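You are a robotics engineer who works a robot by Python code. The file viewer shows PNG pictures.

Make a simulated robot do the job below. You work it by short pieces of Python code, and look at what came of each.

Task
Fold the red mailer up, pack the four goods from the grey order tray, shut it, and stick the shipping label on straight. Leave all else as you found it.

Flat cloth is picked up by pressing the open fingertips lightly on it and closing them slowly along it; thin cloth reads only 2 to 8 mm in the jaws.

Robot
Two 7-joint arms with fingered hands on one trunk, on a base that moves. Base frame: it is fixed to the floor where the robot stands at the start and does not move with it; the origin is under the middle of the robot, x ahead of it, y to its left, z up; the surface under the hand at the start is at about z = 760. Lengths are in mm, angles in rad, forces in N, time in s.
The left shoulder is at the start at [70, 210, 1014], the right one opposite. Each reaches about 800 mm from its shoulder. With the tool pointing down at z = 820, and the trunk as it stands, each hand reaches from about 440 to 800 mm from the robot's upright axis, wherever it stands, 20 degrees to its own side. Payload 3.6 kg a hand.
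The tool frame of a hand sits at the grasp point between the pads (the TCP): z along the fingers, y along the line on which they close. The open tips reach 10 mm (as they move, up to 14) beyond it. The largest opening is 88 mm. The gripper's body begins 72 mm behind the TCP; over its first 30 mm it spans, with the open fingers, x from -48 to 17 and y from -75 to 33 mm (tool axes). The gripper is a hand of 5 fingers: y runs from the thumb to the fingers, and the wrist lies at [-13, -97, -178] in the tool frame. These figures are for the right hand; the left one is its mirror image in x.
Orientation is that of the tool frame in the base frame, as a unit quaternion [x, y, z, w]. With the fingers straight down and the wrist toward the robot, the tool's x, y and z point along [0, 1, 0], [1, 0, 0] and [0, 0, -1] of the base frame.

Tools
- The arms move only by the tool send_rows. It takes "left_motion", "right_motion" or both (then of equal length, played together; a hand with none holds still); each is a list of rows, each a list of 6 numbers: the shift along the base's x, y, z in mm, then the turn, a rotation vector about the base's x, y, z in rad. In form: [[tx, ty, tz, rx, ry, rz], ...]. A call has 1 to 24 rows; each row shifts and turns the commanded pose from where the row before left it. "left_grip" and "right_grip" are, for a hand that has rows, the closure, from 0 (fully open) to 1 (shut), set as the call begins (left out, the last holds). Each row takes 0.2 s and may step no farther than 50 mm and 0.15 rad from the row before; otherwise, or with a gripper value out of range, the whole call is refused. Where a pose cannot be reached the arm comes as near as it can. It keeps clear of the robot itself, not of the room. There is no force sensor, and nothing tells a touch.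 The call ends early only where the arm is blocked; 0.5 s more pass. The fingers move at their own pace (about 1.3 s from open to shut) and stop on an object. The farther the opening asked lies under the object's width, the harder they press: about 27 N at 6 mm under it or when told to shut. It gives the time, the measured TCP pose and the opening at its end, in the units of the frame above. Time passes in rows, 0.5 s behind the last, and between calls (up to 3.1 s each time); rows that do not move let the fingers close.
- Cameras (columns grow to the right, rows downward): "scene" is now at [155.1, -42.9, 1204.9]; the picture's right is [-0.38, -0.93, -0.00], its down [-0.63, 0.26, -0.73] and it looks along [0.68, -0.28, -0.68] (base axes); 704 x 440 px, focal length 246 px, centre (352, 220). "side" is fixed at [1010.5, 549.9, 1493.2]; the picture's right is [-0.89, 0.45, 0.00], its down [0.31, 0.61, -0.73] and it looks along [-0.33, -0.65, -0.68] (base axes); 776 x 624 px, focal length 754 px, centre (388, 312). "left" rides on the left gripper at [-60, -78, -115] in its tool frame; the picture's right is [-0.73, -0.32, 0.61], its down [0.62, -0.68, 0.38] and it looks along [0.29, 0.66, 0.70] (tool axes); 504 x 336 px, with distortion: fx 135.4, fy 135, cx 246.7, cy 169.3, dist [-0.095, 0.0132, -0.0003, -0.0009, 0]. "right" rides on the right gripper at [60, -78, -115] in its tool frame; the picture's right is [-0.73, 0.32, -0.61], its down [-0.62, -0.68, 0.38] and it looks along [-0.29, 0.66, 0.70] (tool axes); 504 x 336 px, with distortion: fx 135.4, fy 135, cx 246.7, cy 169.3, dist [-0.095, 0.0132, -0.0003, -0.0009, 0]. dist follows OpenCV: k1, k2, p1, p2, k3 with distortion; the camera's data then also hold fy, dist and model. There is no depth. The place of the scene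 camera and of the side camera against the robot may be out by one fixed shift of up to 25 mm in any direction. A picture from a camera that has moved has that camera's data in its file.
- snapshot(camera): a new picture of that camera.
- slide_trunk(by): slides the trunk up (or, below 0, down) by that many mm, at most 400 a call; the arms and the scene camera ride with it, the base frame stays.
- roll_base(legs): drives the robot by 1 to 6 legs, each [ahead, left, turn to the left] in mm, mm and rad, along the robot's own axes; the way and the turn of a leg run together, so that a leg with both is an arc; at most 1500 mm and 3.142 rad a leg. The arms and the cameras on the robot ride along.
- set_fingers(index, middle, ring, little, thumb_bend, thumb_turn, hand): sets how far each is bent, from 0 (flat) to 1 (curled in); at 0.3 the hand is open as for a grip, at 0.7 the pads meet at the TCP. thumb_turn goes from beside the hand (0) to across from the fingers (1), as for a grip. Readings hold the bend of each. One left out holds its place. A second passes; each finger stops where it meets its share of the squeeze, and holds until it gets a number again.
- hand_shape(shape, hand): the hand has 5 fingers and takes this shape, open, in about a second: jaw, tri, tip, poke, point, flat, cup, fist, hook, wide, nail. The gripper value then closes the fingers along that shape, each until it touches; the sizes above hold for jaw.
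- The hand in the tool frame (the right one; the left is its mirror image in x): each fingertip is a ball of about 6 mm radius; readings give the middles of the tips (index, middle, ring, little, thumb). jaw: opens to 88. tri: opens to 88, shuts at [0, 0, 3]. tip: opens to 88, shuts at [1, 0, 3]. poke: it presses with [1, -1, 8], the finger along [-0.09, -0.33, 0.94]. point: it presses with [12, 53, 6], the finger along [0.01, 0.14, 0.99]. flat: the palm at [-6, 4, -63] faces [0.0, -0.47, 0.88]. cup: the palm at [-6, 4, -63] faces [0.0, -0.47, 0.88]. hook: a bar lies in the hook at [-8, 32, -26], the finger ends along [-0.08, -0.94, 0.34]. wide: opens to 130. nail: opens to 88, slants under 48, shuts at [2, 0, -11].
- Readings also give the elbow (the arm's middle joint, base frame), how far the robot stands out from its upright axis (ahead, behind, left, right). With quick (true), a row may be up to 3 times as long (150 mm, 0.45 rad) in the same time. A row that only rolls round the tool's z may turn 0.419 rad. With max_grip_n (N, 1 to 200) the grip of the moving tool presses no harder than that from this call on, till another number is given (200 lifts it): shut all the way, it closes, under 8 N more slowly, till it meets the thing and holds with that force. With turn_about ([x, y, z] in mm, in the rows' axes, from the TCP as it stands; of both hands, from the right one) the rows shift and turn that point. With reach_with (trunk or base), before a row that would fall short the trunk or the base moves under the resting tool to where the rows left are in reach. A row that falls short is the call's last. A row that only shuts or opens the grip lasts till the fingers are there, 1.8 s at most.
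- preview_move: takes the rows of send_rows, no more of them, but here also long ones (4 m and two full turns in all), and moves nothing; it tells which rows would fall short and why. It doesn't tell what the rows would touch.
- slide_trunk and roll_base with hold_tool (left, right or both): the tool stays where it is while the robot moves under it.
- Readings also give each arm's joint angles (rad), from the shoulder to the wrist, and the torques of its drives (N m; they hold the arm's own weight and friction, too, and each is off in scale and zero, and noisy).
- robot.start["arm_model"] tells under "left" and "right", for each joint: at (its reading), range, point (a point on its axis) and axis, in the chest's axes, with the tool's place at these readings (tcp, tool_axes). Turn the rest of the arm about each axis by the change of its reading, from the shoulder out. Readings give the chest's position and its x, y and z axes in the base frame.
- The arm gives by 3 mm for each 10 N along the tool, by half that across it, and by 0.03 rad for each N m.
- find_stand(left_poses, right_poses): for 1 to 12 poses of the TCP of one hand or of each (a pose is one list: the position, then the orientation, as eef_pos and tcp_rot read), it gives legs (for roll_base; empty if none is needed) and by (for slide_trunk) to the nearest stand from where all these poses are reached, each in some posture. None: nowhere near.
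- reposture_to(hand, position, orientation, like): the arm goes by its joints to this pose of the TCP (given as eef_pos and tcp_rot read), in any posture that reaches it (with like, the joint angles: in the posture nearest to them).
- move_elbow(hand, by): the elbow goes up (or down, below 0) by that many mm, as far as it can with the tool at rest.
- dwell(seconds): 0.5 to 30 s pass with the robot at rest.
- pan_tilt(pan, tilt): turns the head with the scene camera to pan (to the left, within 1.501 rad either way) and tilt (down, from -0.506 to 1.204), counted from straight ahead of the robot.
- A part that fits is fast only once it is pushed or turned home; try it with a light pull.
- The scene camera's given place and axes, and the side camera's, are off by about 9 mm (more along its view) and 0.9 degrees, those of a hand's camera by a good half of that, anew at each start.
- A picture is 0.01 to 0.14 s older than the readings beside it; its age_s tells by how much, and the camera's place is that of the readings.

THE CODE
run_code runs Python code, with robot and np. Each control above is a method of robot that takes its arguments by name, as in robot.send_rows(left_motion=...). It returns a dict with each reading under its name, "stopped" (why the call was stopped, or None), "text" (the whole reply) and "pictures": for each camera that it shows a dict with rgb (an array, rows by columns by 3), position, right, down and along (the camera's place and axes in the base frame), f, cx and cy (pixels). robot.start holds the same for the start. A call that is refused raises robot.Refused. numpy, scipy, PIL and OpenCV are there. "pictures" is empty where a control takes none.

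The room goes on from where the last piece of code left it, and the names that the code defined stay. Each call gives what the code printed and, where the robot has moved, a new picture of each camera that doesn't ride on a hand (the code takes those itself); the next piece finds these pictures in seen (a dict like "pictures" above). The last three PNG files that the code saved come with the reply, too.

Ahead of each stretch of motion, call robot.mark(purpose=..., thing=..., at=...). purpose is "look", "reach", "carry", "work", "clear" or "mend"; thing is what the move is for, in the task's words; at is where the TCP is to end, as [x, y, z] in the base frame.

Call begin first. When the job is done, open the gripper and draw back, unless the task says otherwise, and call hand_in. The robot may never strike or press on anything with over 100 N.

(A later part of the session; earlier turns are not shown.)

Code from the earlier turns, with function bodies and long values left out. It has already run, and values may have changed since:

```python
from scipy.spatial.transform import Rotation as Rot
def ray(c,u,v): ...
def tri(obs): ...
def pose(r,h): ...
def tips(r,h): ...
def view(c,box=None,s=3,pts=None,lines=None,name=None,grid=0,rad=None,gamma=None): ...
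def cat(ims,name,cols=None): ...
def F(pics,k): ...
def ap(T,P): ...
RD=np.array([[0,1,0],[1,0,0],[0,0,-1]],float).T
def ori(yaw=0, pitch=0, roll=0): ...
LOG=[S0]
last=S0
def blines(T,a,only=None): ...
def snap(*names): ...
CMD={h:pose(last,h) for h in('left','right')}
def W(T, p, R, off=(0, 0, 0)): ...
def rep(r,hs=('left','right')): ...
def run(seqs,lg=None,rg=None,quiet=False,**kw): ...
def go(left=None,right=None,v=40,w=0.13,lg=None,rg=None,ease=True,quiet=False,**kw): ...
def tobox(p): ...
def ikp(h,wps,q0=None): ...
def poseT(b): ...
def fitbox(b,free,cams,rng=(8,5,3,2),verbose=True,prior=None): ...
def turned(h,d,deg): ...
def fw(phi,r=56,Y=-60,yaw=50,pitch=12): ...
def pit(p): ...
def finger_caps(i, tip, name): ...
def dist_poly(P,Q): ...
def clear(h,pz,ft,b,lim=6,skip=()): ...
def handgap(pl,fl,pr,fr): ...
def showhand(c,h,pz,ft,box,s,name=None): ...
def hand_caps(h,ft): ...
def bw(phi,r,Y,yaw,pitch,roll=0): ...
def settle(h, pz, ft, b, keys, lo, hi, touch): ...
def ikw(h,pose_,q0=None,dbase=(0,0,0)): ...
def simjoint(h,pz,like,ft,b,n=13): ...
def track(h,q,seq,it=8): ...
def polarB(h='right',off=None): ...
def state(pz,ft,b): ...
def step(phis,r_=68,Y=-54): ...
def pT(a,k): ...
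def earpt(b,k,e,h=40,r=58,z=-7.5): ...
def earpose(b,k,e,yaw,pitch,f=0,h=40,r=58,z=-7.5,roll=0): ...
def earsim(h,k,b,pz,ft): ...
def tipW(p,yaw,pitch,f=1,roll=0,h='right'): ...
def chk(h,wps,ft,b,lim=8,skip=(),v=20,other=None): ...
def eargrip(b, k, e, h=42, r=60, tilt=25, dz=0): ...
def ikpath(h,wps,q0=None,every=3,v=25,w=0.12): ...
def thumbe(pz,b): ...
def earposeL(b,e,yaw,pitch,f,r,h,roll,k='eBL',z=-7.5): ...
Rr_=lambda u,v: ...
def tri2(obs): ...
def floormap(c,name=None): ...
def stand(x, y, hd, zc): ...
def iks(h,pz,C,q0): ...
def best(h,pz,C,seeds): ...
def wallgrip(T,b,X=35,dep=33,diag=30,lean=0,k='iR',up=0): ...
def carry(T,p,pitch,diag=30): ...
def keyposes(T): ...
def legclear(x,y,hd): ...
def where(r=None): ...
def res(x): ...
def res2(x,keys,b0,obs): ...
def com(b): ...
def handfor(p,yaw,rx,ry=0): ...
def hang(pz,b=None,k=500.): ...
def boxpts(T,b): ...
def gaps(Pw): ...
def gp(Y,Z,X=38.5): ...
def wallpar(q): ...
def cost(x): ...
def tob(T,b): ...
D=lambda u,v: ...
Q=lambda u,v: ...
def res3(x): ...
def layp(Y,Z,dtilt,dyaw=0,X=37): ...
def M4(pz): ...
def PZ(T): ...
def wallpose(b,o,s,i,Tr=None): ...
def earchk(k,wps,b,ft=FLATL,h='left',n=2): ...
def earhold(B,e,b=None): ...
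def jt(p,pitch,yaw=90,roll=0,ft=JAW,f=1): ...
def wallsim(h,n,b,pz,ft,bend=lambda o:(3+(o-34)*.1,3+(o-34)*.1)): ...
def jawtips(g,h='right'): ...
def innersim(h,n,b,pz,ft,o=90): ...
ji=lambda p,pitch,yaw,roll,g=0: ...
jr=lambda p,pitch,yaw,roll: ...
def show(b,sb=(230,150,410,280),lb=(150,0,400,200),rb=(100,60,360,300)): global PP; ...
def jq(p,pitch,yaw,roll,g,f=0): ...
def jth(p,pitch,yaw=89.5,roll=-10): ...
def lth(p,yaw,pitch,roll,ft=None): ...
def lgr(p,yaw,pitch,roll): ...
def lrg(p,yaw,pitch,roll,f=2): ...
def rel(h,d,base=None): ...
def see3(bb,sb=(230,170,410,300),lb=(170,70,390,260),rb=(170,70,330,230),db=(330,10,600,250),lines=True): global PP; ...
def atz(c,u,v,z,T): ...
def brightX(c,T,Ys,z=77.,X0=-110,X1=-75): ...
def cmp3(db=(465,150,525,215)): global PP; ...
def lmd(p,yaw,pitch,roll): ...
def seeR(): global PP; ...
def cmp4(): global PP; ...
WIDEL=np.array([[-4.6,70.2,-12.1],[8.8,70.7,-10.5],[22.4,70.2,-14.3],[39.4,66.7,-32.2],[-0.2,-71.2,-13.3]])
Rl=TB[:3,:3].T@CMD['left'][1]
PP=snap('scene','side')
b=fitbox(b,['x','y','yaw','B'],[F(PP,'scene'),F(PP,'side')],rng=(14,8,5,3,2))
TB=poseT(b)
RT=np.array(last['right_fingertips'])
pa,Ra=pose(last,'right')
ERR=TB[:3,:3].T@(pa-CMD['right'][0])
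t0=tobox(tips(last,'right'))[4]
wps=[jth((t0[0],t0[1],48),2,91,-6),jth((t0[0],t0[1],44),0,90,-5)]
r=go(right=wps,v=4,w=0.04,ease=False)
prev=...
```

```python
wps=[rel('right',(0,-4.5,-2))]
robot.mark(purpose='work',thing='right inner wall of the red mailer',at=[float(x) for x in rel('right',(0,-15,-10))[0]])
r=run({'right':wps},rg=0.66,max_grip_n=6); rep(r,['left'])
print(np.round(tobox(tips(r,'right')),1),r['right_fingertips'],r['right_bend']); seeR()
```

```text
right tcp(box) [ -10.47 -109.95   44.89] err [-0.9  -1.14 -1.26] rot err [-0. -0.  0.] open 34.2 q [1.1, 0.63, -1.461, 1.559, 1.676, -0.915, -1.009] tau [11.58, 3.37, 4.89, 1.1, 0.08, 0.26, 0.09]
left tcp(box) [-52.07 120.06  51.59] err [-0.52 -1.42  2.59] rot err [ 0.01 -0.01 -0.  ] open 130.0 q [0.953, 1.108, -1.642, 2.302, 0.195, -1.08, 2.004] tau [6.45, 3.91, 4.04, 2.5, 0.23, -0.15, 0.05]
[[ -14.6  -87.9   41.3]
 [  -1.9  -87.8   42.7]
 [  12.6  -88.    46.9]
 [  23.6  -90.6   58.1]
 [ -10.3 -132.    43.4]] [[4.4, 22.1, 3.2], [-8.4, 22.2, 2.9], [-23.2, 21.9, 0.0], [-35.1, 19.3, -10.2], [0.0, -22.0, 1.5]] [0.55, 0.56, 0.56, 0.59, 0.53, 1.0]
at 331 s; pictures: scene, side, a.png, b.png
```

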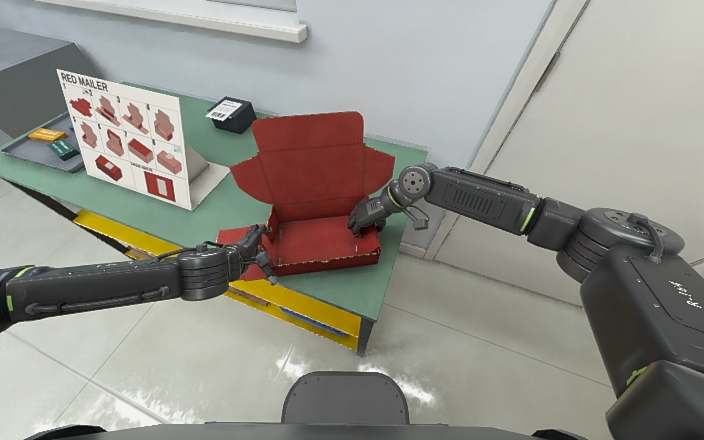

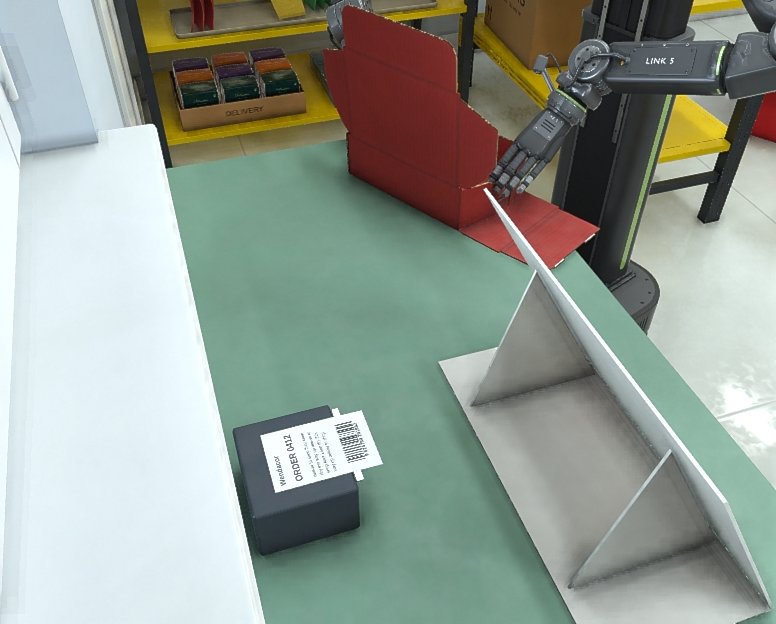

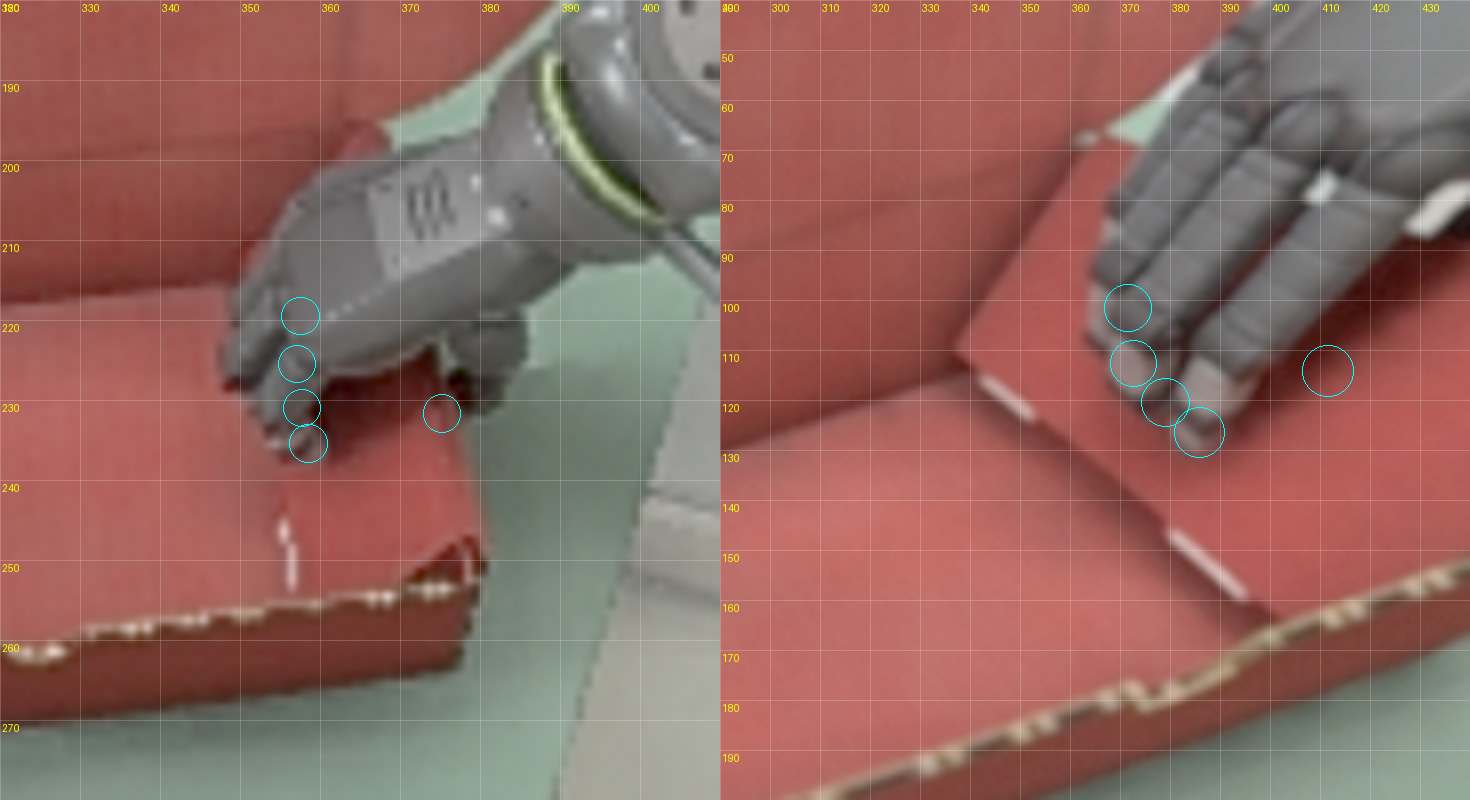

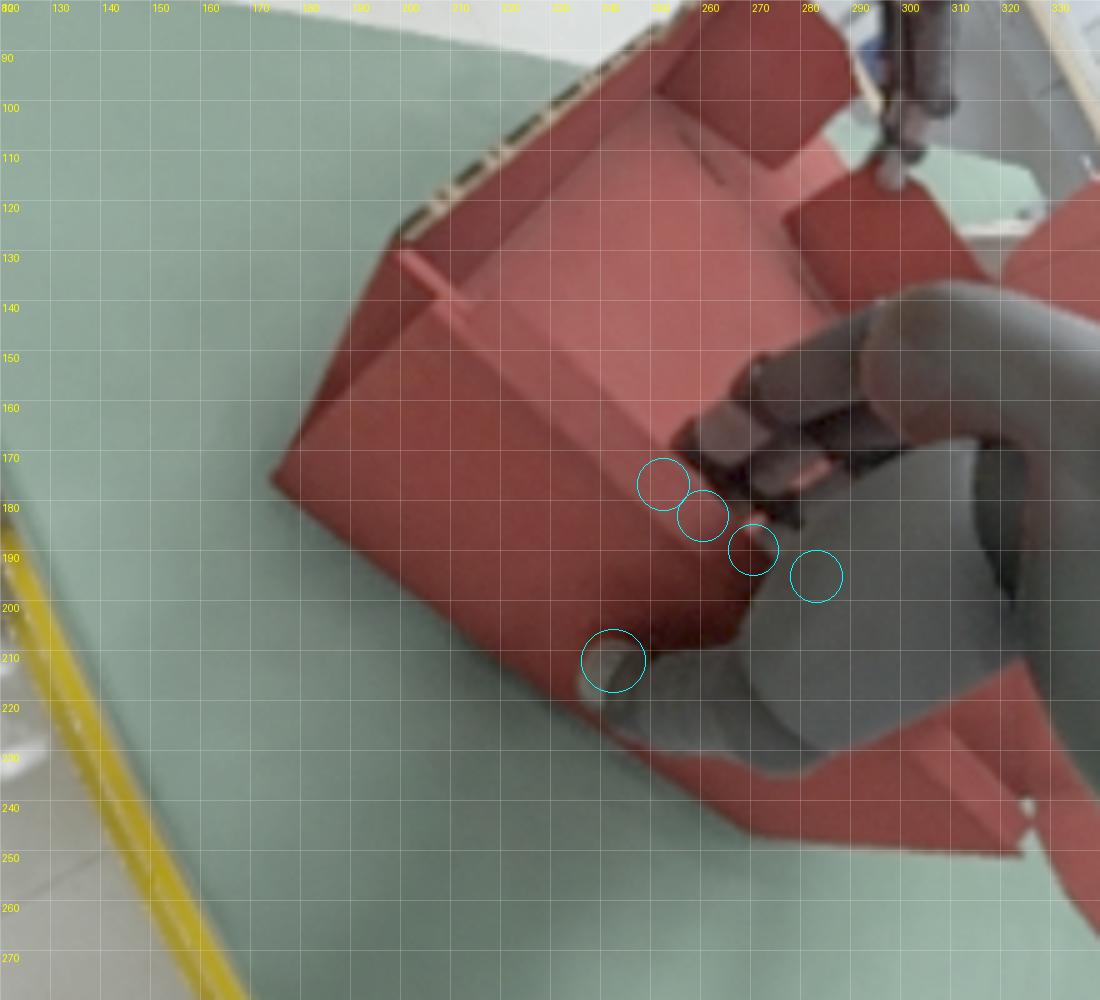

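```python
wps=[rel('right',(0,-5.5,-3))]
r=run({'right':wps},rg=0.78,max_grip_n=6); rep(r,['left'])
print(np.round(tobox(tips(r,'right')),1),r['right_fingertips'],r['right_bend']); seeR()
```

```text
right tcp(box) [ -10.56 -113.84   42.69] err [-0.99  0.47 -0.46] rot err [ 0. -0.  0.] open 29.6 q [1.093, 0.639, -1.457, 1.559, 1.681, -0.915, -1.023] tau [10.74, 4.04, 4.09, 0.06, -0.13, -0.26, 0.0]
left tcp(box) [-52.29 120.35  51.49] err [-0.74 -1.13  2.49] rot err [ 0.01 -0.01 -0.  ] open 129.9 q [0.953, 1.108, -1.644, 2.302, 0.195, -1.082, 2.004] tau [6.41, 3.5, 4.25, 2.2, 0.17, -0.14, 0.06]
[[ -14.9  -93.1   39. ]
 [  -1.1  -93.4   40.4]
 [  12.5  -91.9   44.8]
 [  24.6  -97.1   55.7]
 [ -10.  -134.4   41.2]] [[4.6, 20.8, 3.3], [-9.3, 20.4, 3.2], [-23.2, 21.9, 0.0], [-36.2, 16.7, -9.8], [-0.4, -20.6, 1.5]] [0.57, 0.57, 0.56, 0.62, 0.56, 1.0]
at 332 s; pictures: scene, side, a.png, b.png
```

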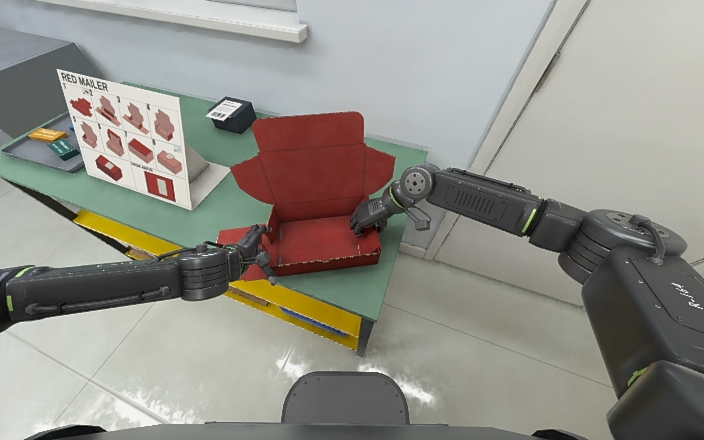

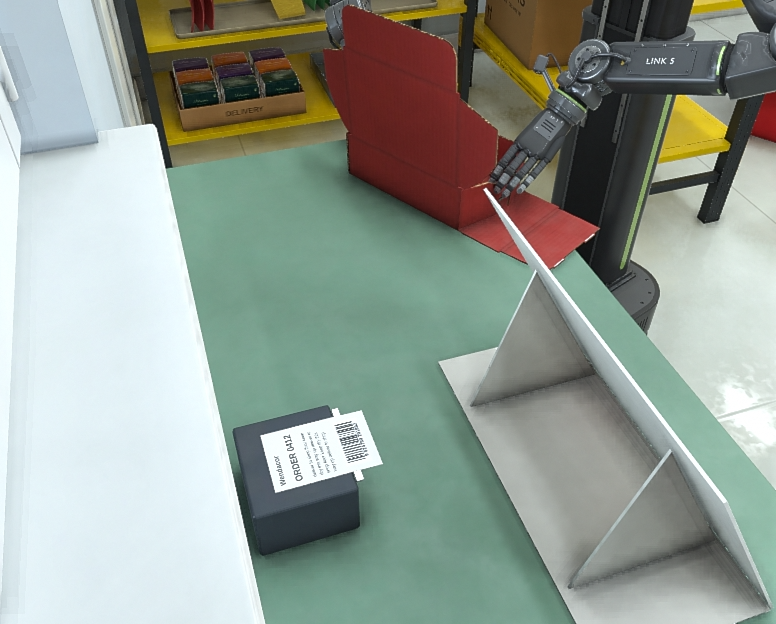

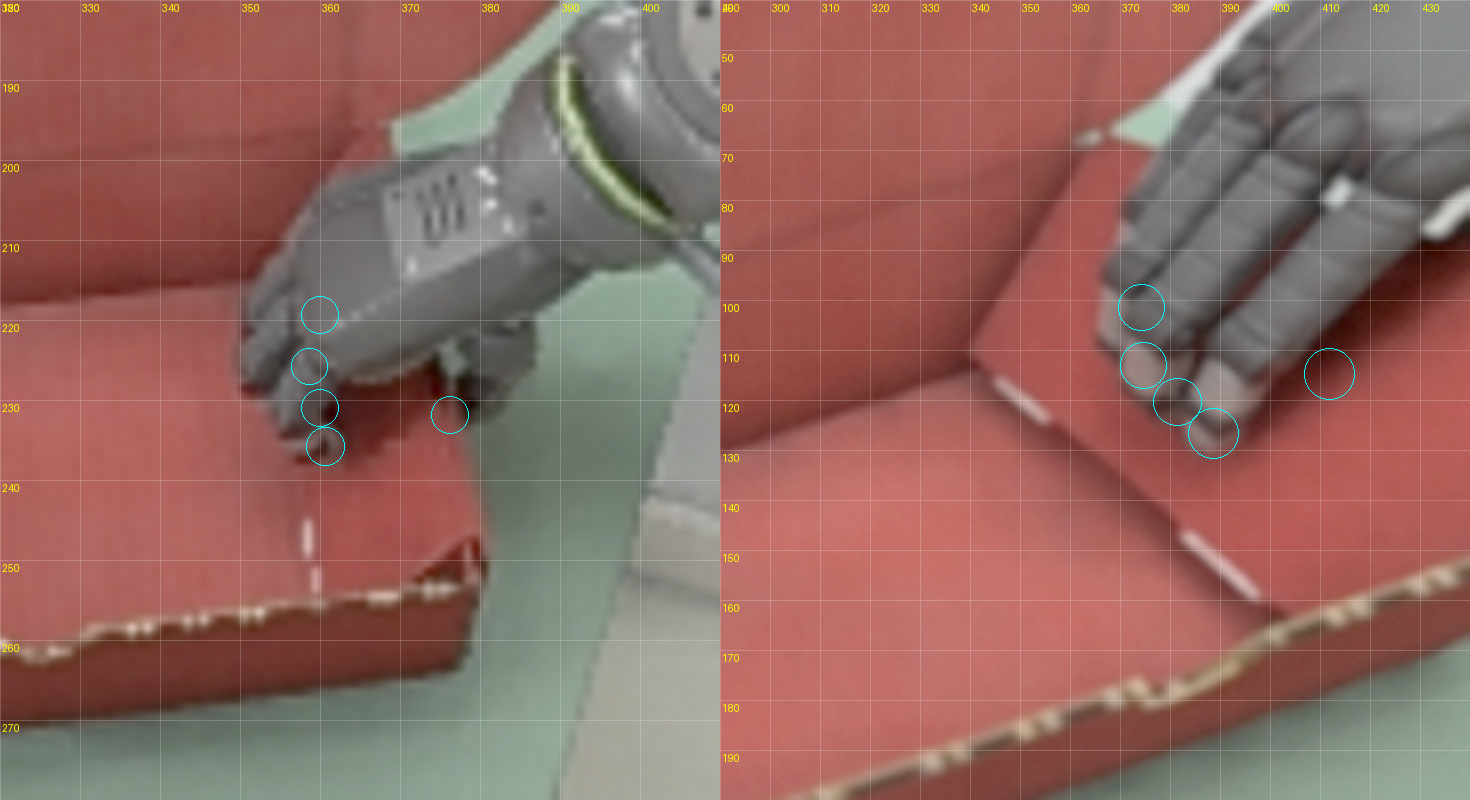

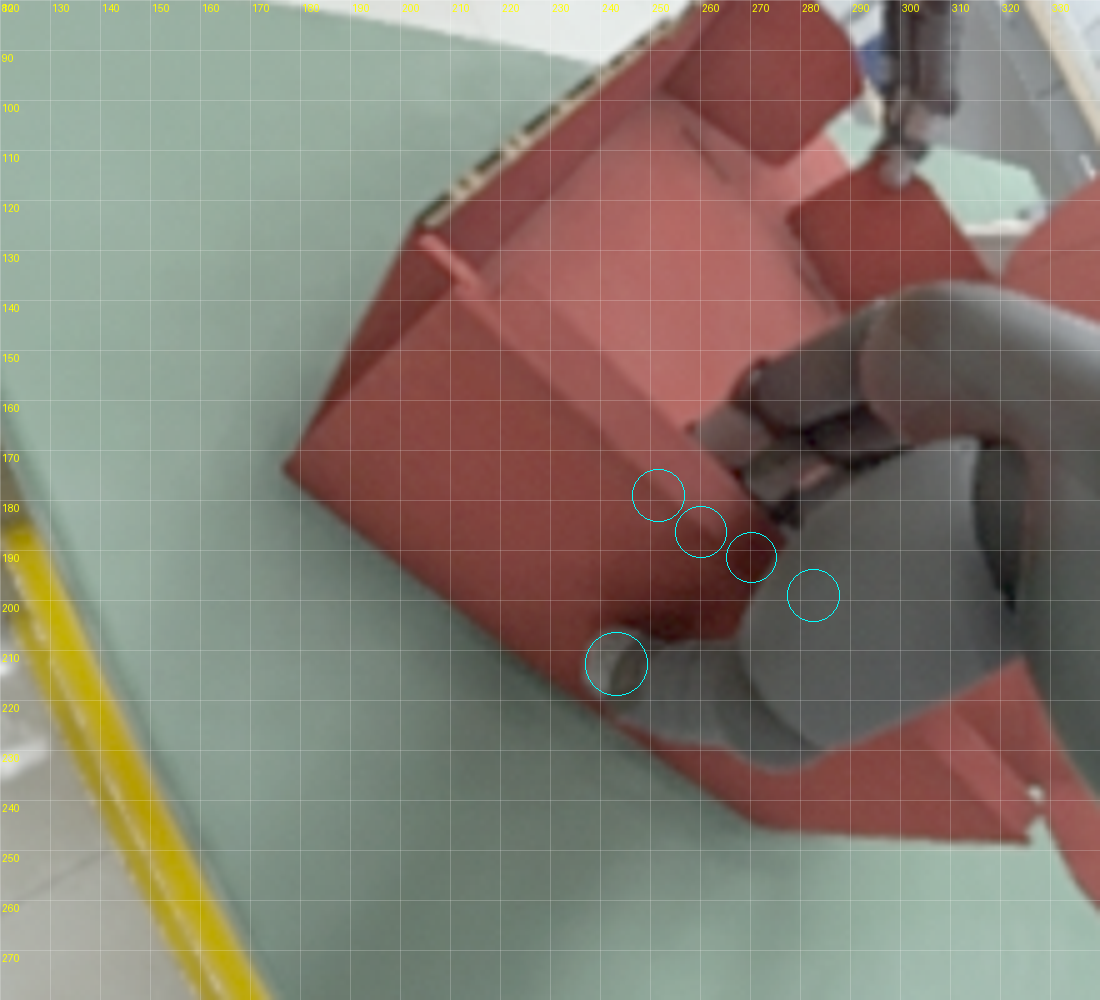

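```python
r=robot.snapshot(camera='left'); print({k:r[k] for k in r if k.startswith('right_') and k!='right_elbow'})
cl,cs_=F(PP,'left'),F(PP,'scene')
o=tri([(cl,381.7,147),(cs_,358.4,244.5)]); print('front tab back end',tobox(o[0]),o[1])
o=tri([(cl,397,159.5),(cs_,359.5,254)]); print('front tab front end',tobox(o[0]),o[1])
for uv in[(381.7,147),(397,159.5),(344.5,115.5),(355,124)]: print(uv,[np.round(atz(cl,*uv,z,TB),1) for z in(5,10,15)])
```

```text
{}
front tab back end [-25.36 -86.29  12.74] [0.6424300137008528, 0.6424300137008586]
front tab front end [-53.51 -84.68  15.03] [0.1872912016595224, 0.187291201659407]
(381.7, 147) [array([-21.6, -94.1,   5. ]), array([-24.5, -88.8,  10. ]), array([-27.4, -83.6,  15. ])]
(397, 159.5) [array([-49.1, -95.4,   5. ]), array([-51.2, -90.1,  10. ]), array([-53.3, -84.8,  15. ])]
(344.5, 115.5) [array([ 71.2, -95.1,   5. ]), array([ 65.8, -89.8,  10. ]), array([ 60.3, -84.5,  15. ])]
(355, 124) [array([ 41.2, -94.9,   5. ]), array([ 36.6, -89.7,  10. ]), array([ 31.9, -84.4,  15. ])]
at 332 s; pictures: none, as the robot has not moved
```

```python
wps=[rel('right',(0,-6,-2))]
r=run({'right':wps},rg=0.82,max_grip_n=11); rep(r,['left'])
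print(np.round(tobox(tips(r,'right')),1),r['right_fingertips'],r['right_bend']); seeR()
```

```text
right tcp(box) [ -10.09 -121.     40.69] err [-0.52 -0.69 -0.46] rot err [ 0. -0.  0.] open 27.2 q [1.086, 0.649, -1.45, 1.548, 1.691, -0.918, -1.047] tau [10.22, 5.4, 3.15, -0.18, -0.43, -0.43, -0.07]
left tcp(box) [-52.92 120.36  51.59] err [-1.37 -1.12  2.59] rot err [ 0.01 -0.01 -0.  ] open 128.0 q [0.953, 1.108, -1.644, 2.3, 0.195, -1.08, 2.004] tau [6.38, 3.81, 4.24, 2.0, 0.08, -0.22, 0.08]
[[ -14.8 -102.2   37.7]
 [  -0.7 -102.4   39.8]
 [  12.5 -101.    43. ]
 [  25.8 -104.8   54. ]
 [  -9.9 -137.5   40. ]] [[5.0, 18.8, 2.6], [-9.3, 18.6, 1.8], [-22.7, 20.0, -0.2], [-36.9, 16.2, -10.0], [-0.1, -16.5, 0.7]] [0.58, 0.58, 0.58, 0.62, 0.58, 1.0]
at 332 s; pictures: scene, side, a.png, b.png
```

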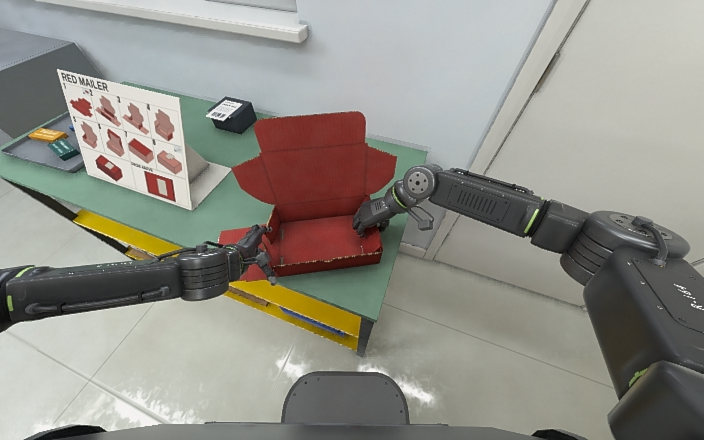

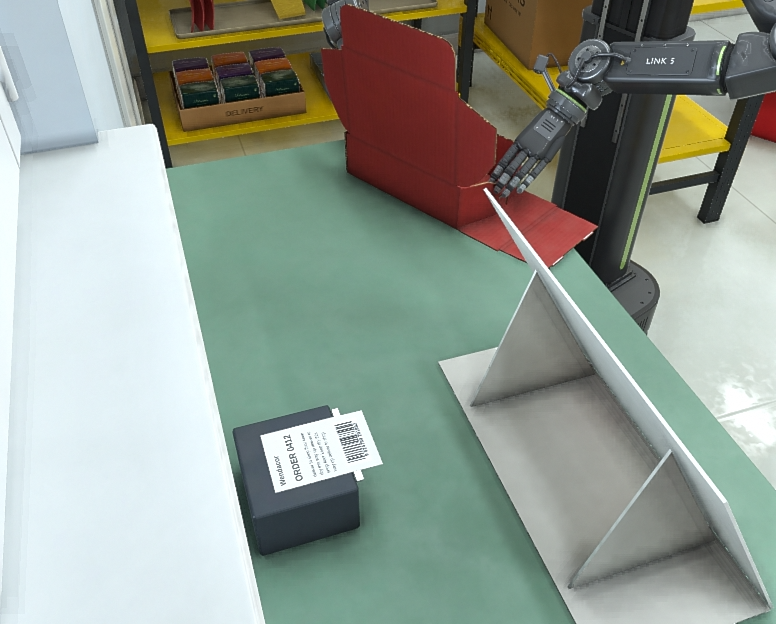

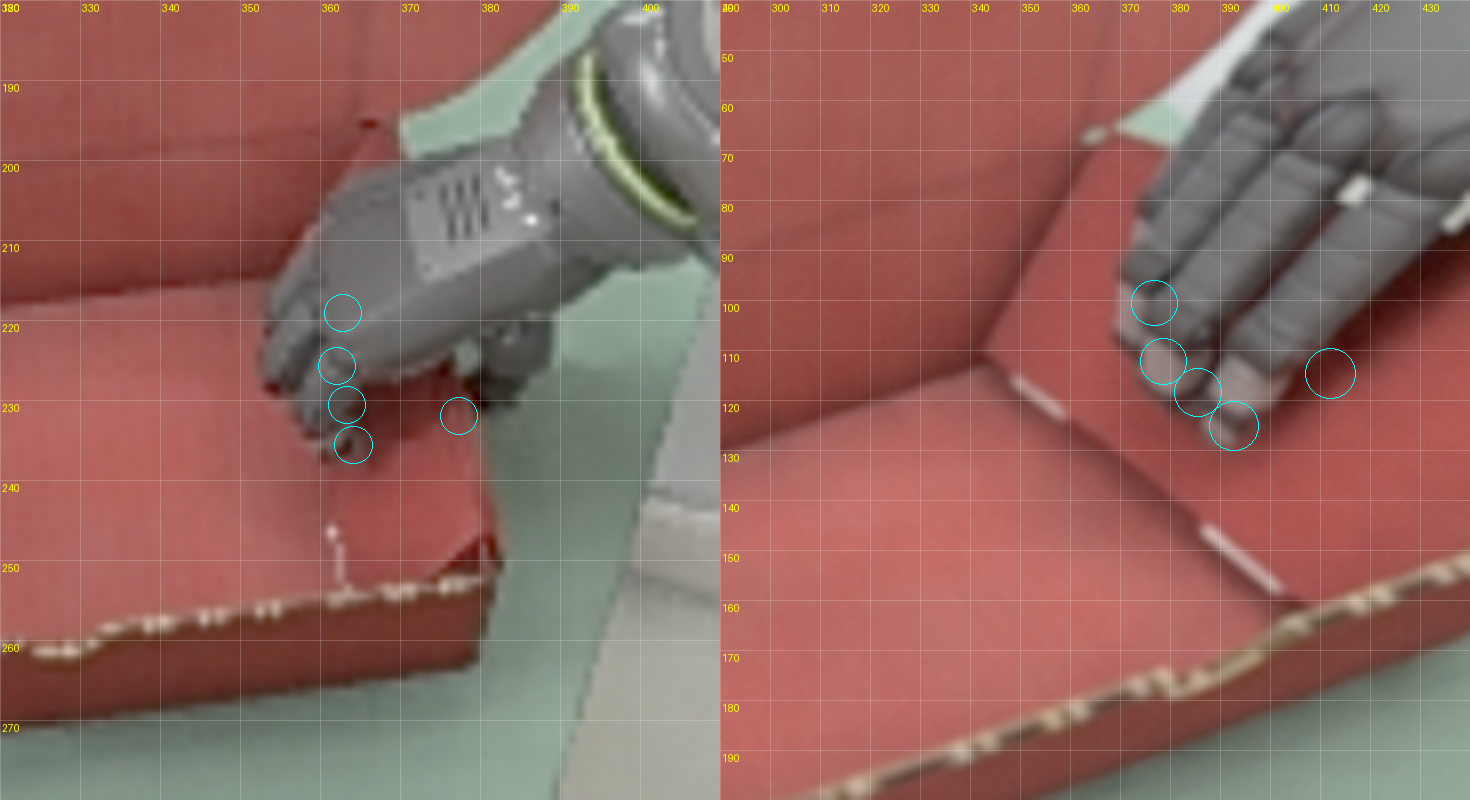

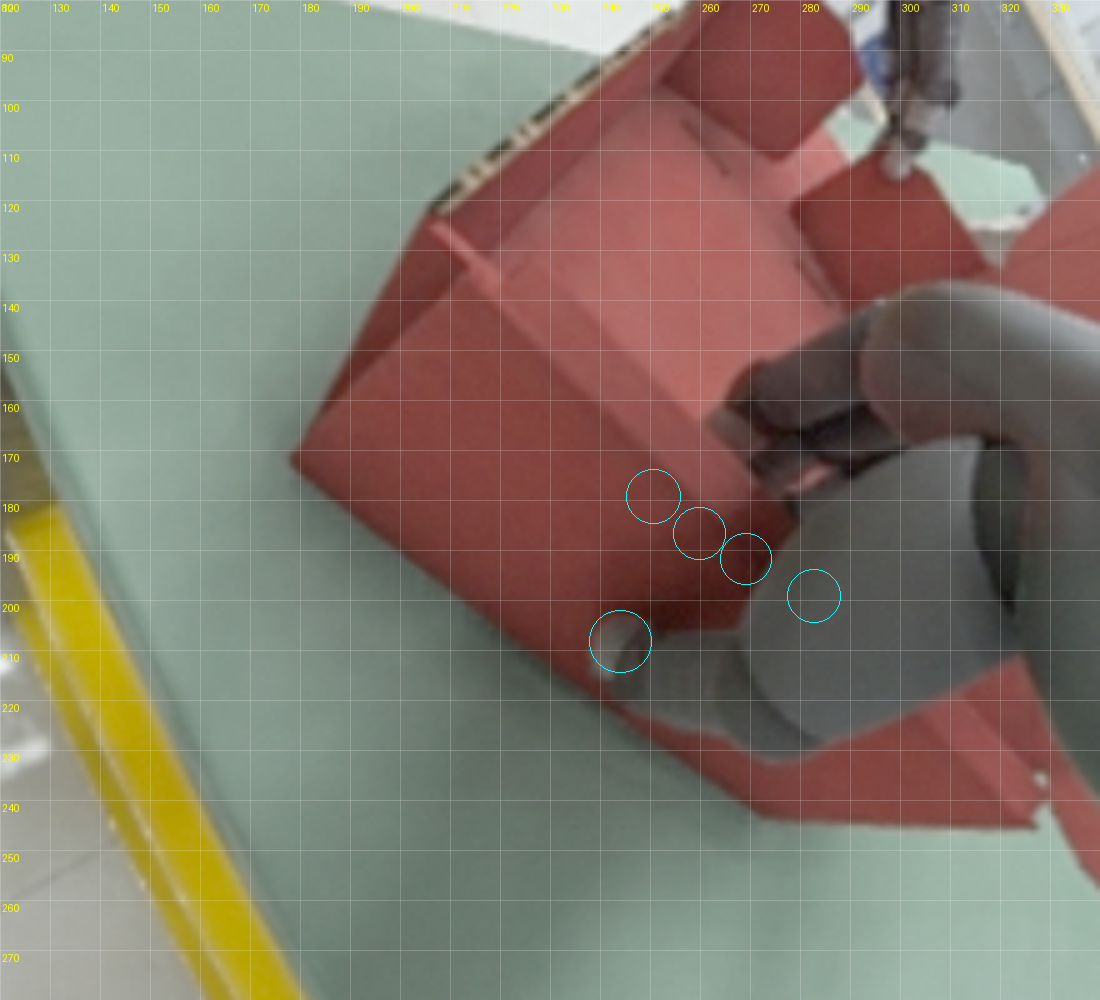

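```python
b2=fitbox(b,['x','y','yaw','B'],[F(PP,'scene'),F(PP,'side')],rng=(6,3,2))
b.update(x=b2['x']-1.9,y=b2['y']+.2,yaw=b2['yaw']-.1); BX=dict(b); TB=poseT(b); print(b['x'],b['y'],b['yaw'])
print(np.round(tobox(tips(last,'left')),1),np.round(tobox(tips(last,'right')),1))
Rl=TB[:3,:3].T@CMD['left'][1]
e=Rot.from_matrix(Rl@RD.T).as_euler('ZXY',degrees=True); print('yaw,roll,-pitch',e)
SC=np.array([2.3,70,-13.]); sc=tobox(CMD['left'][0]+CMD['left'][1]@SC); print('scissor',sc)
TH=np.array([[-0.2,-71.2,-13.3],[0,-49,-20],[-2,-24,-54]])
def lsc(p,yaw,pitch,roll): return W(TB,np.array(p,float),ori(yaw,pitch,roll),SC)
for dy,dp in[(0,0),(7,0),(7,4),(7,8),(9,8)]:
    pz=lsc(sc,e[0]+dy,-e[2]+dp,e[1]); T_=tobox(pz[0]+TH@pz[1].T); t=(78-T_[1,2])/(T_[2,2]-T_[1,2])
    print(dy,dp,np.round(T_,1).tolist(),'shaft at Z78',np.round(T_[1]+t*(T_[2]-T_[1]),1),clear('left',pz,WIDEL,b,lim=9)); ikp('left',[pz],last['left_joint angles'])
tp=pose(last,'left'); Pw=tp[0]+TH@tp[1].T
cat([view(F(PP,'right'),(235,40,325,130),8,pts=Pw,rad=8,gamma=.6),view(F(PP,'scene'),(230,220,310,300),9,pts=Pw,rad=8,gamma=.6,lines=blines(TB,b))],'a.png')
```

```text
n [113, 81] med 0.6 {'x': (-39.6, 0.7), 'y': (-52.2, 0.6), 'yaw': (28.3, 0.2), 'B': (88.5, 0.2)}
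-41.45838868173334 -51.98100240658609 28.187958225550393
[[  18.1  134.9   62. ]
 [  16.1  148.6   56.6]
 [  13.9  161.3   55.1]
 [   7.3  183.    65.4]
 [-122.6  119.3   65.4]] [[ -15.2  -97.8   37.7]
 [  -1.   -98.1   39.8]
 [  12.2  -96.7   43. ]
 [  25.4 -100.7   54. ]
 [ -10.5 -133.1   40. ]]
yaw,roll,-pitch [  9.42 -22.     2.  ]
scissor [ 18.09 143.68  57.92]
0 0 [[-121.1, 120.2, 63.7], [-99.3, 126.3, 69.1], [-75.2, 141.0, 100.6]] shaft at Z78 [-92.5 130.4  78. ] eBL:index -5
ep   0 er 0.00 mg 0.23 [ 0.56  1.08 -1.2   2.29  0.23 -1.11  1.79] elbow [-249.  461.  264.] wrist [-153.  190.  212.]
7 0 [[-117.2, 103.4, 63.7], [-96.3, 112.1, 69.1], [-74.2, 129.6, 100.6]] shaft at Z78 [-90.1 117.   78. ] eBL:index -5
ep   0 er 0.00 mg 0.16 [ 0.56  1.01 -1.21  2.29  0.18 -1.25  1.9 ] elbow [-241.  447.  249.] wrist [-157.  169.  212.]
7 4 [[-116.1, 99.9, 54.6], [-95.9, 109.0, 61.4], [-76.3, 126.4, 94.5]] shaft at Z78 [-86.1 117.7  78. ] F:thumb 7 | eFL:palm 8 | eBL:index -5
ep   0 er 0.00 mg 0.12 [ 0.4   0.94 -1.07  2.28  0.05 -1.3   1.84] elbow [-260.  438.  222.] wrist [-167.  161.  201.]
7 8 [[-114.5, 96.6, 45.4], [-95.0, 106.0, 53.7], [-77.8, 123.3, 88.2]] shaft at Z78 [-82.9 118.2  78. ] F:thumb 2 | eFL:palm 4 | eBL:index -5
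ep   0 er 0.00 mg 0.10 [ 0.16  0.82 -0.84  2.27 -0.1  -1.31  1.7 ] elbow [-299.  419.  182.] wrist [-176.  154.  190.]
9 8 [[-112.7, 92.0, 45.4], [-93.6, 102.1, 53.7], [-77.1, 120.0, 88.2]] shaft at Z78 [-82.  114.7  78. ] F:thumb 2 | eFL:palm 3 | eBL:index -5
ep   0 er 0.00 mg 0.07 [ 0.1   0.75 -0.77  2.27 -0.14 -1.34  1.64] elbow [-312.  405.  166.] wrist [-176.  147.  190.]
at 332 s; pictures: a.png
```

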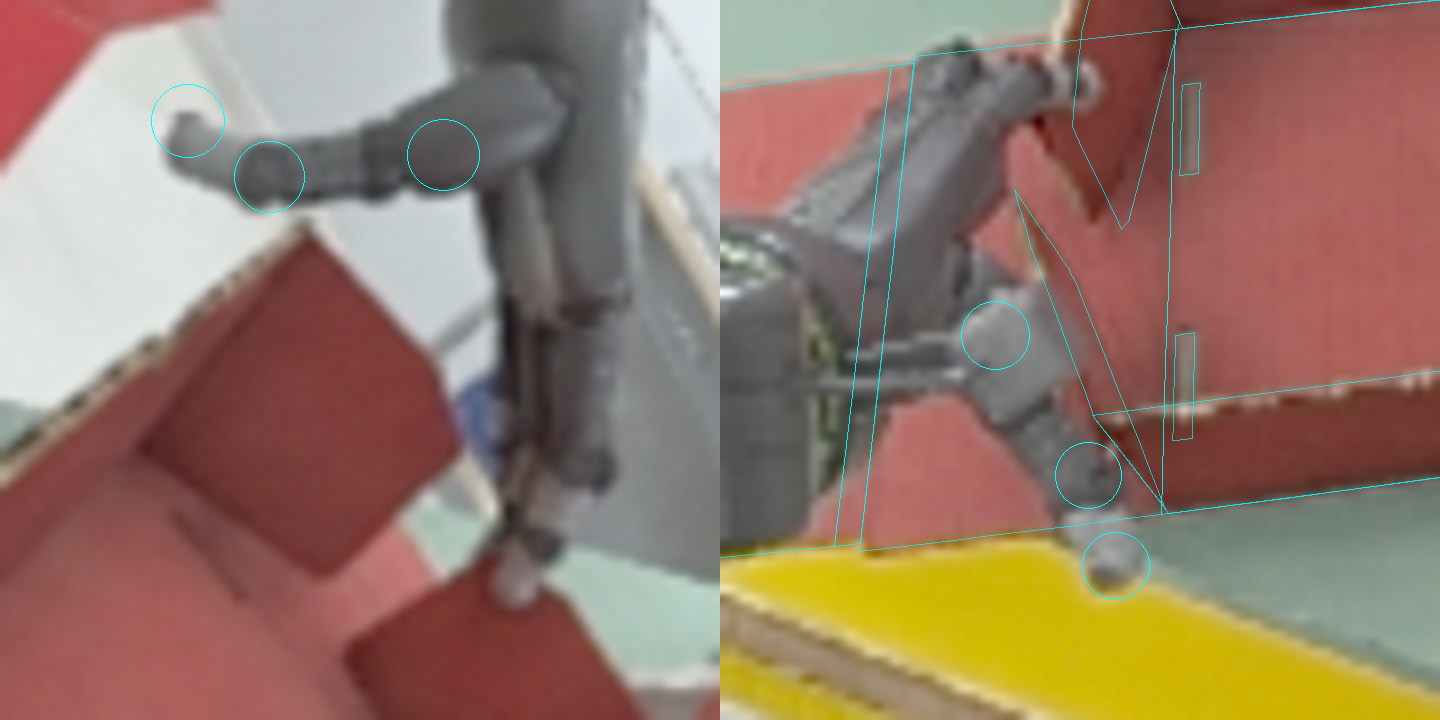

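```python
def aty(c,u,v,y,T):
    Tn=np.linalg.inv(T); p0=ap(Tn,np.asarray(c['position'],float)); d=Tn[:3,:3]@ray(c,u,v); return p0+d*(y-p0[1])/d[1]
cr=F(PP,'right'); U=lambda x,y:(235+x/8,40+y/8)
for nm,xy,Y in[('corner top outer',(305,218),120),('corner inner',(308,232),120),('ear foot',(140,447),120),('ear corner',(437,360),139),('ear end top',(462,443),147),('ear end bottom',(325,577),147),('IP',(270,177),125),('IP low',(265,211),125),('shaft low',(330,199),130),('mcp low',(385,199),135),('tip',(188,140),119)]:
    print(nm,np.round(aty(cr,*U(*xy),Y,TB),1))
```

```text
corner top outer [-88.2 120.   73.3]
corner inner [-85.4 120.   72. ]
ear foot [-75.6 120.    3.4]
ear corner [-40.  139.   75.3]
ear end top [-16.9 147.   66.8]
ear end bottom [ -8.9 147.   11.9]
IP [-100.9  125.    71.3]
IP low [-96.1 125.   65.7]
shaft low [-87.7 130.   78.3]
mcp low [-78.8 135.   87.5]
tip [-119.7  119.    62.9]
at 332 s; pictures: none, as the robot has not moved
```

```python
y0,r0,p0=e[0],e[1],-e[2]
lw=[lsc(sc,y0+dy,p0+dp,r0) for dy,dp in[(2.5,-1),(6,-2),(10,-2),(10,-1),(10,1),(10,3),(10,4.5)]]
rw=[rel('right',(0,4,0))]*len(lw)
robot.mark(purpose='work',thing='front wall of the red mailer',at=[float(x) for x in lw[-1][0]])
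r=run({'left':lw,'right':rw},rg=0.6)
print(np.round(tobox(tips(r,'left')),1),np.round(tobox(tips(r,'right')),1))
PP=snap('scene','side'); b2=fitbox(b,['x','y','yaw','B'],[F(PP,'scene'),F(PP,'side')],rng=(8,5,3,2)); cmp4()
```

```text
left tcp(box) [-44.88 110.38  47.29] err [-0.25 -2.55  3.38] rot err [ 0.01  0.   -0.01] open 129.9 q [0.916, 0.967, -1.651, 2.292, 0.077, -1.365, 2.201] tau [7.32, 3.07, 4.2, 2.13, 0.14, -0.41, 0.05]
right tcp(box) [ -10.64 -115.93   40.09] err [-0.6  -4.02 -1.06] rot err [ 0. -0. -0.] open 34.0 q [1.087, 0.644, -1.452, 1.55, 1.684, -0.916, -1.037] tau [11.25, 2.88, 4.59, 1.07, 0.08, 0.14, 0.04]
[[  19.4  132.3   63.1]
 [  17.6  146.3   58.4]
 [  12.   158.8   55.2]
 [   0.6  178.5   65.4]
 [-114.3   90.8   57.9]] [[ -15.1  -91.7   37.1]
 [  -0.7  -93.8   38.2]
 [  12.9  -93.1   41.8]
 [  24.3  -96.4   53.6]
 [ -10.6 -136.5   37.5]]
n [115, 81] med 0.56 {'x': (-39.2, 0.7), 'y': (-52.0, 0.6), 'yaw': (28.3, 0.2), 'B': (88.5, 0.2)}
[('scene', [np.float64(-82.0), np.float64(-82.25)])]
at 334 s; pictures: scene, side, a.png, b.png
```

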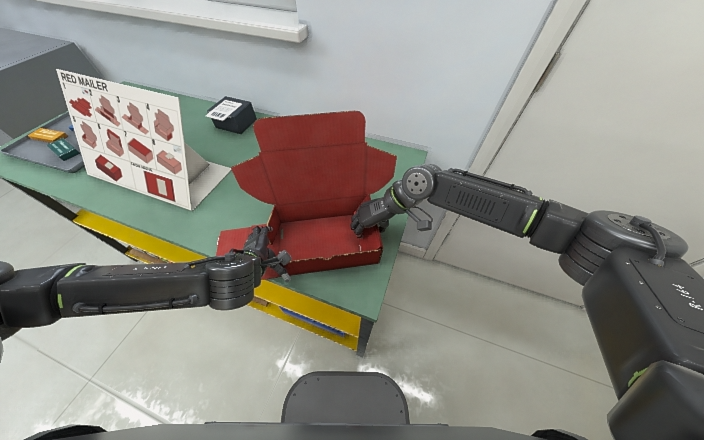

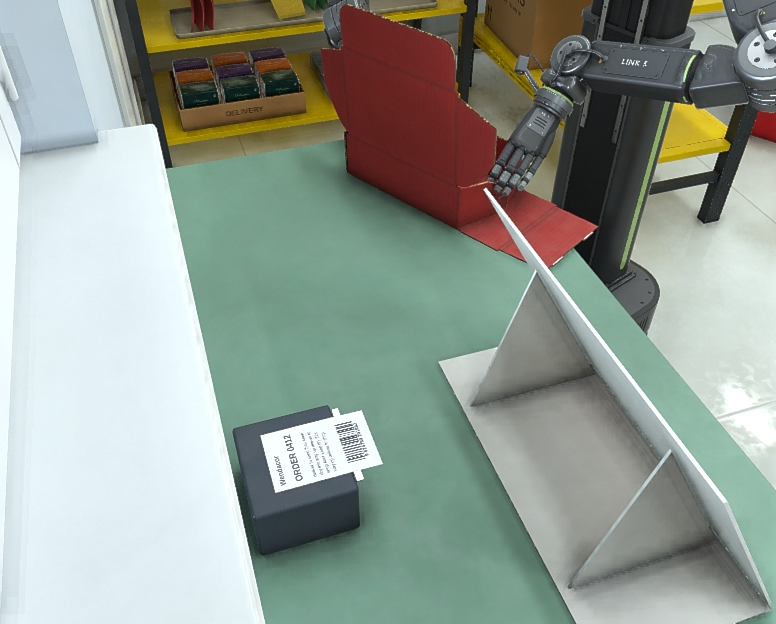

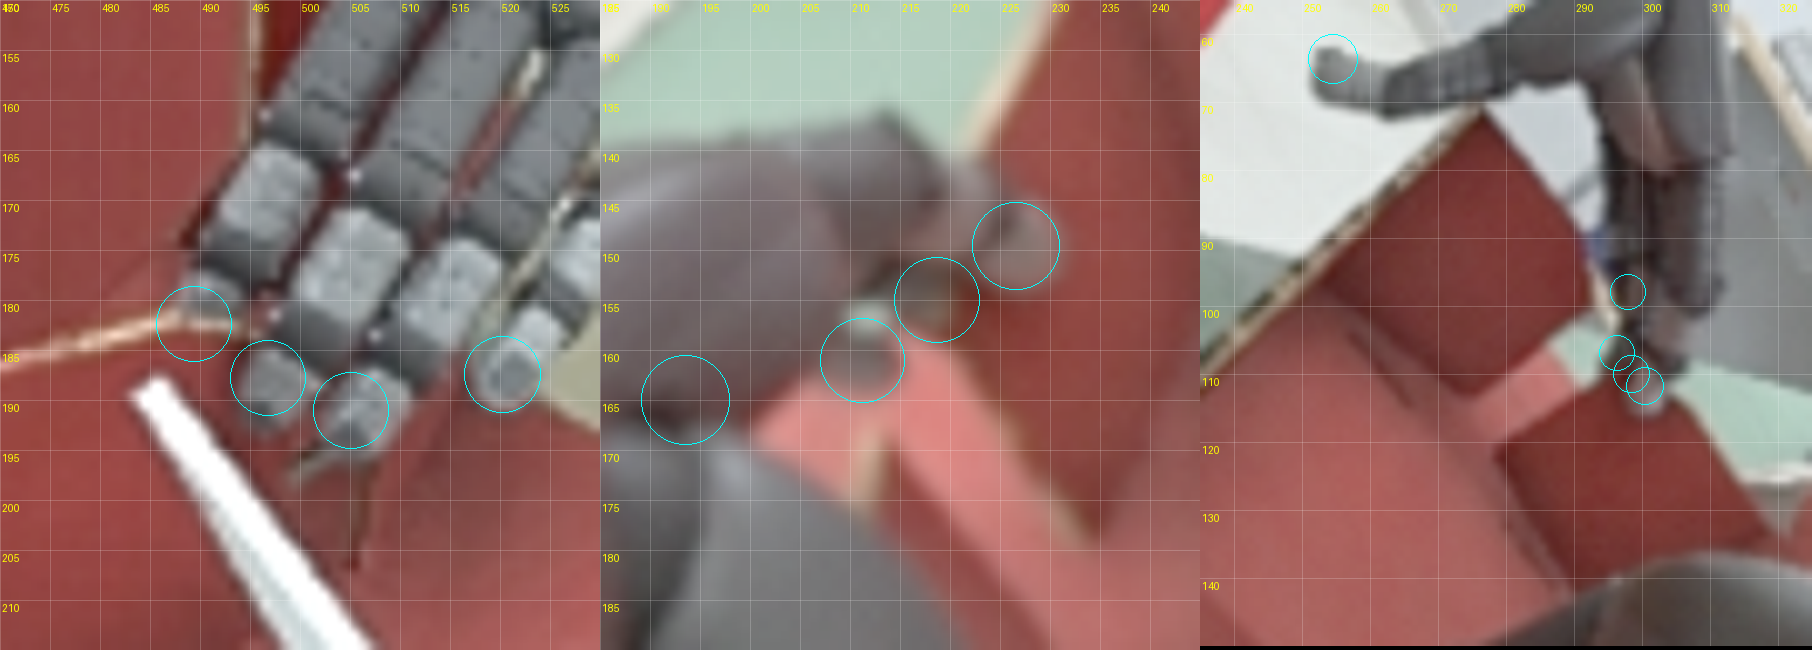

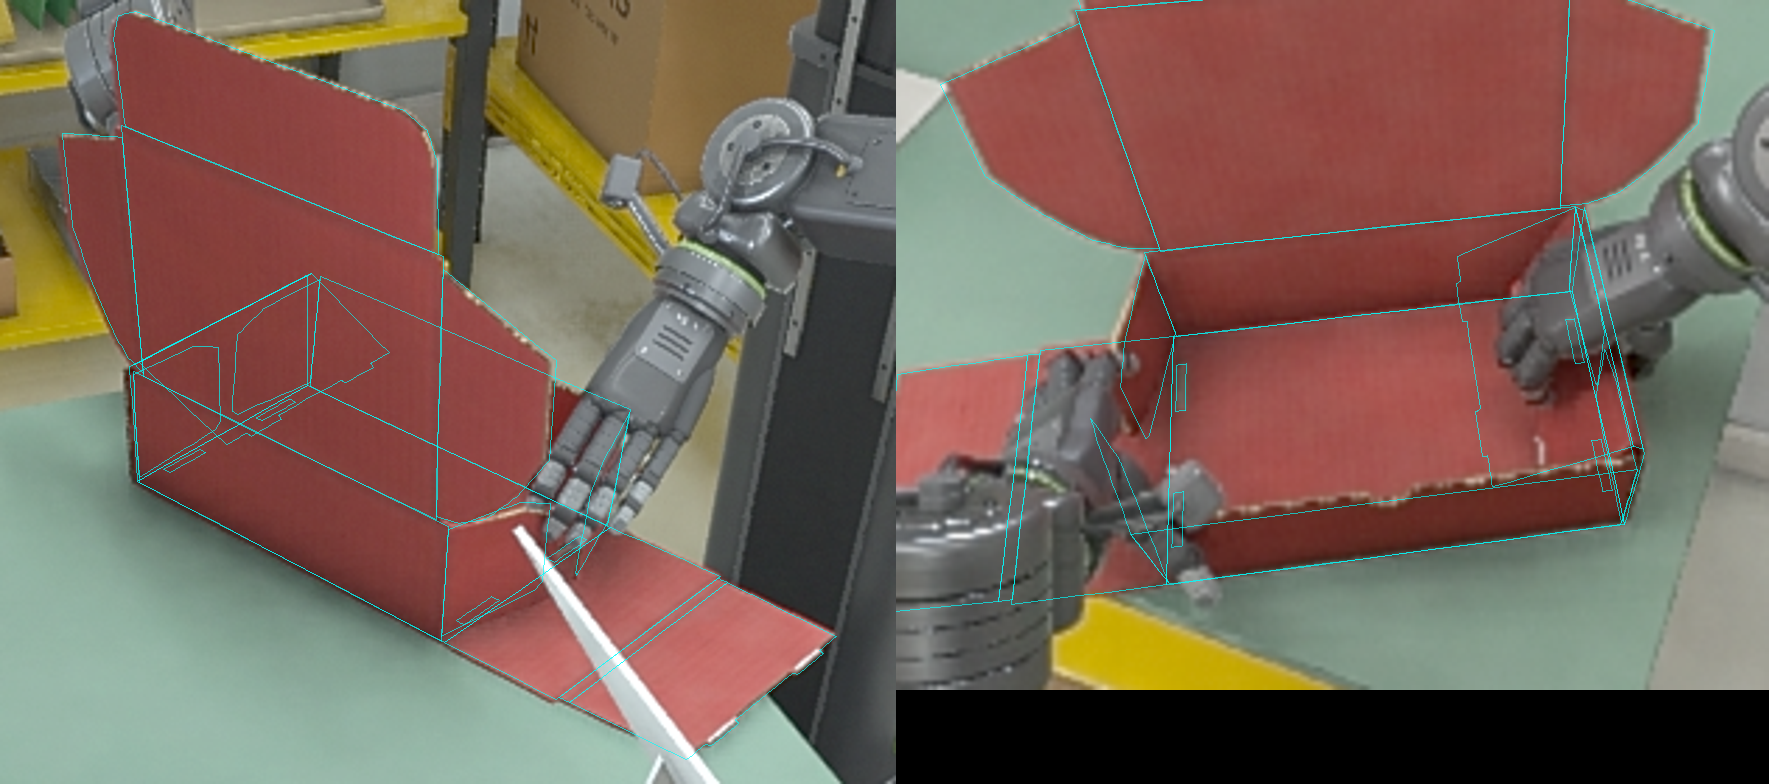

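```python
b['F']=89.5
wps=[rel('right',(0,-7.5,0))]
robot.mark(purpose='work',thing='right inner wall of the red mailer',at=[float(x) for x in wps[-1][0]])
r=run({'right':wps},rg=0.80,max_grip_n=11); rep(r,['left'])
def seeR():
    global PP
    PP=snap('scene','side','left','right'); tp=tips(last,'right'); L=blines(poseT(b),b)
    cat([view(F(PP,'scene'),(320,180,410,280),8,pts=tp,rad=6,gamma=.6,grid=10),view(F(PP,'left'),(310,60,460,220),5,pts=tp,rad=6,gamma=.6,grid=10)],'a.png')
    view(F(PP,'right'),(130,60,350,270),5,pts=tp,rad=6,gamma=.55,grid=10,name='b.png')
print(np.round(tobox(tips(r,'right')),1),r['right_fingertips'],r['right_bend']); seeR()
```

```text
right tcp(box) [ -10.85 -121.27   38.29] err [-0.81 -1.86 -2.86] rot err [-0. -0. -0.] open 28.6 q [1.082, 0.656, -1.447, 1.546, 1.693, -0.923, -1.058] tau [11.97, 3.6, 5.11, 1.43, 0.31, 0.24, 0.04]
left tcp(box) [-45.23 110.3   46.79] err [-0.6  -2.64  2.88] rot err [ 0.    0.   -0.01] open 129.0 q [0.915, 0.965, -1.653, 2.293, 0.073, -1.367, 2.201] tau [7.06, 3.68, 4.29, 2.39, 0.04, -0.35, 0.13]
[[ -15.3 -100.2   34.7]
 [  -1.  -100.1   35.9]
 [  11.6 -100.1   40.6]
 [  24.1 -101.8   51.7]
 [ -12.2 -133.4   37. ]] [[4.9, 21.0, 3.1], [-9.4, 21.3, 3.2], [-22.4, 21.4, -0.3], [-35.8, 19.8, -10.3], [1.4, -12.1, 1.2]] [0.56, 0.56, 0.57, 0.59, 0.61, 1.0]
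at 335 s; pictures: scene, side, a.png, b.png
```

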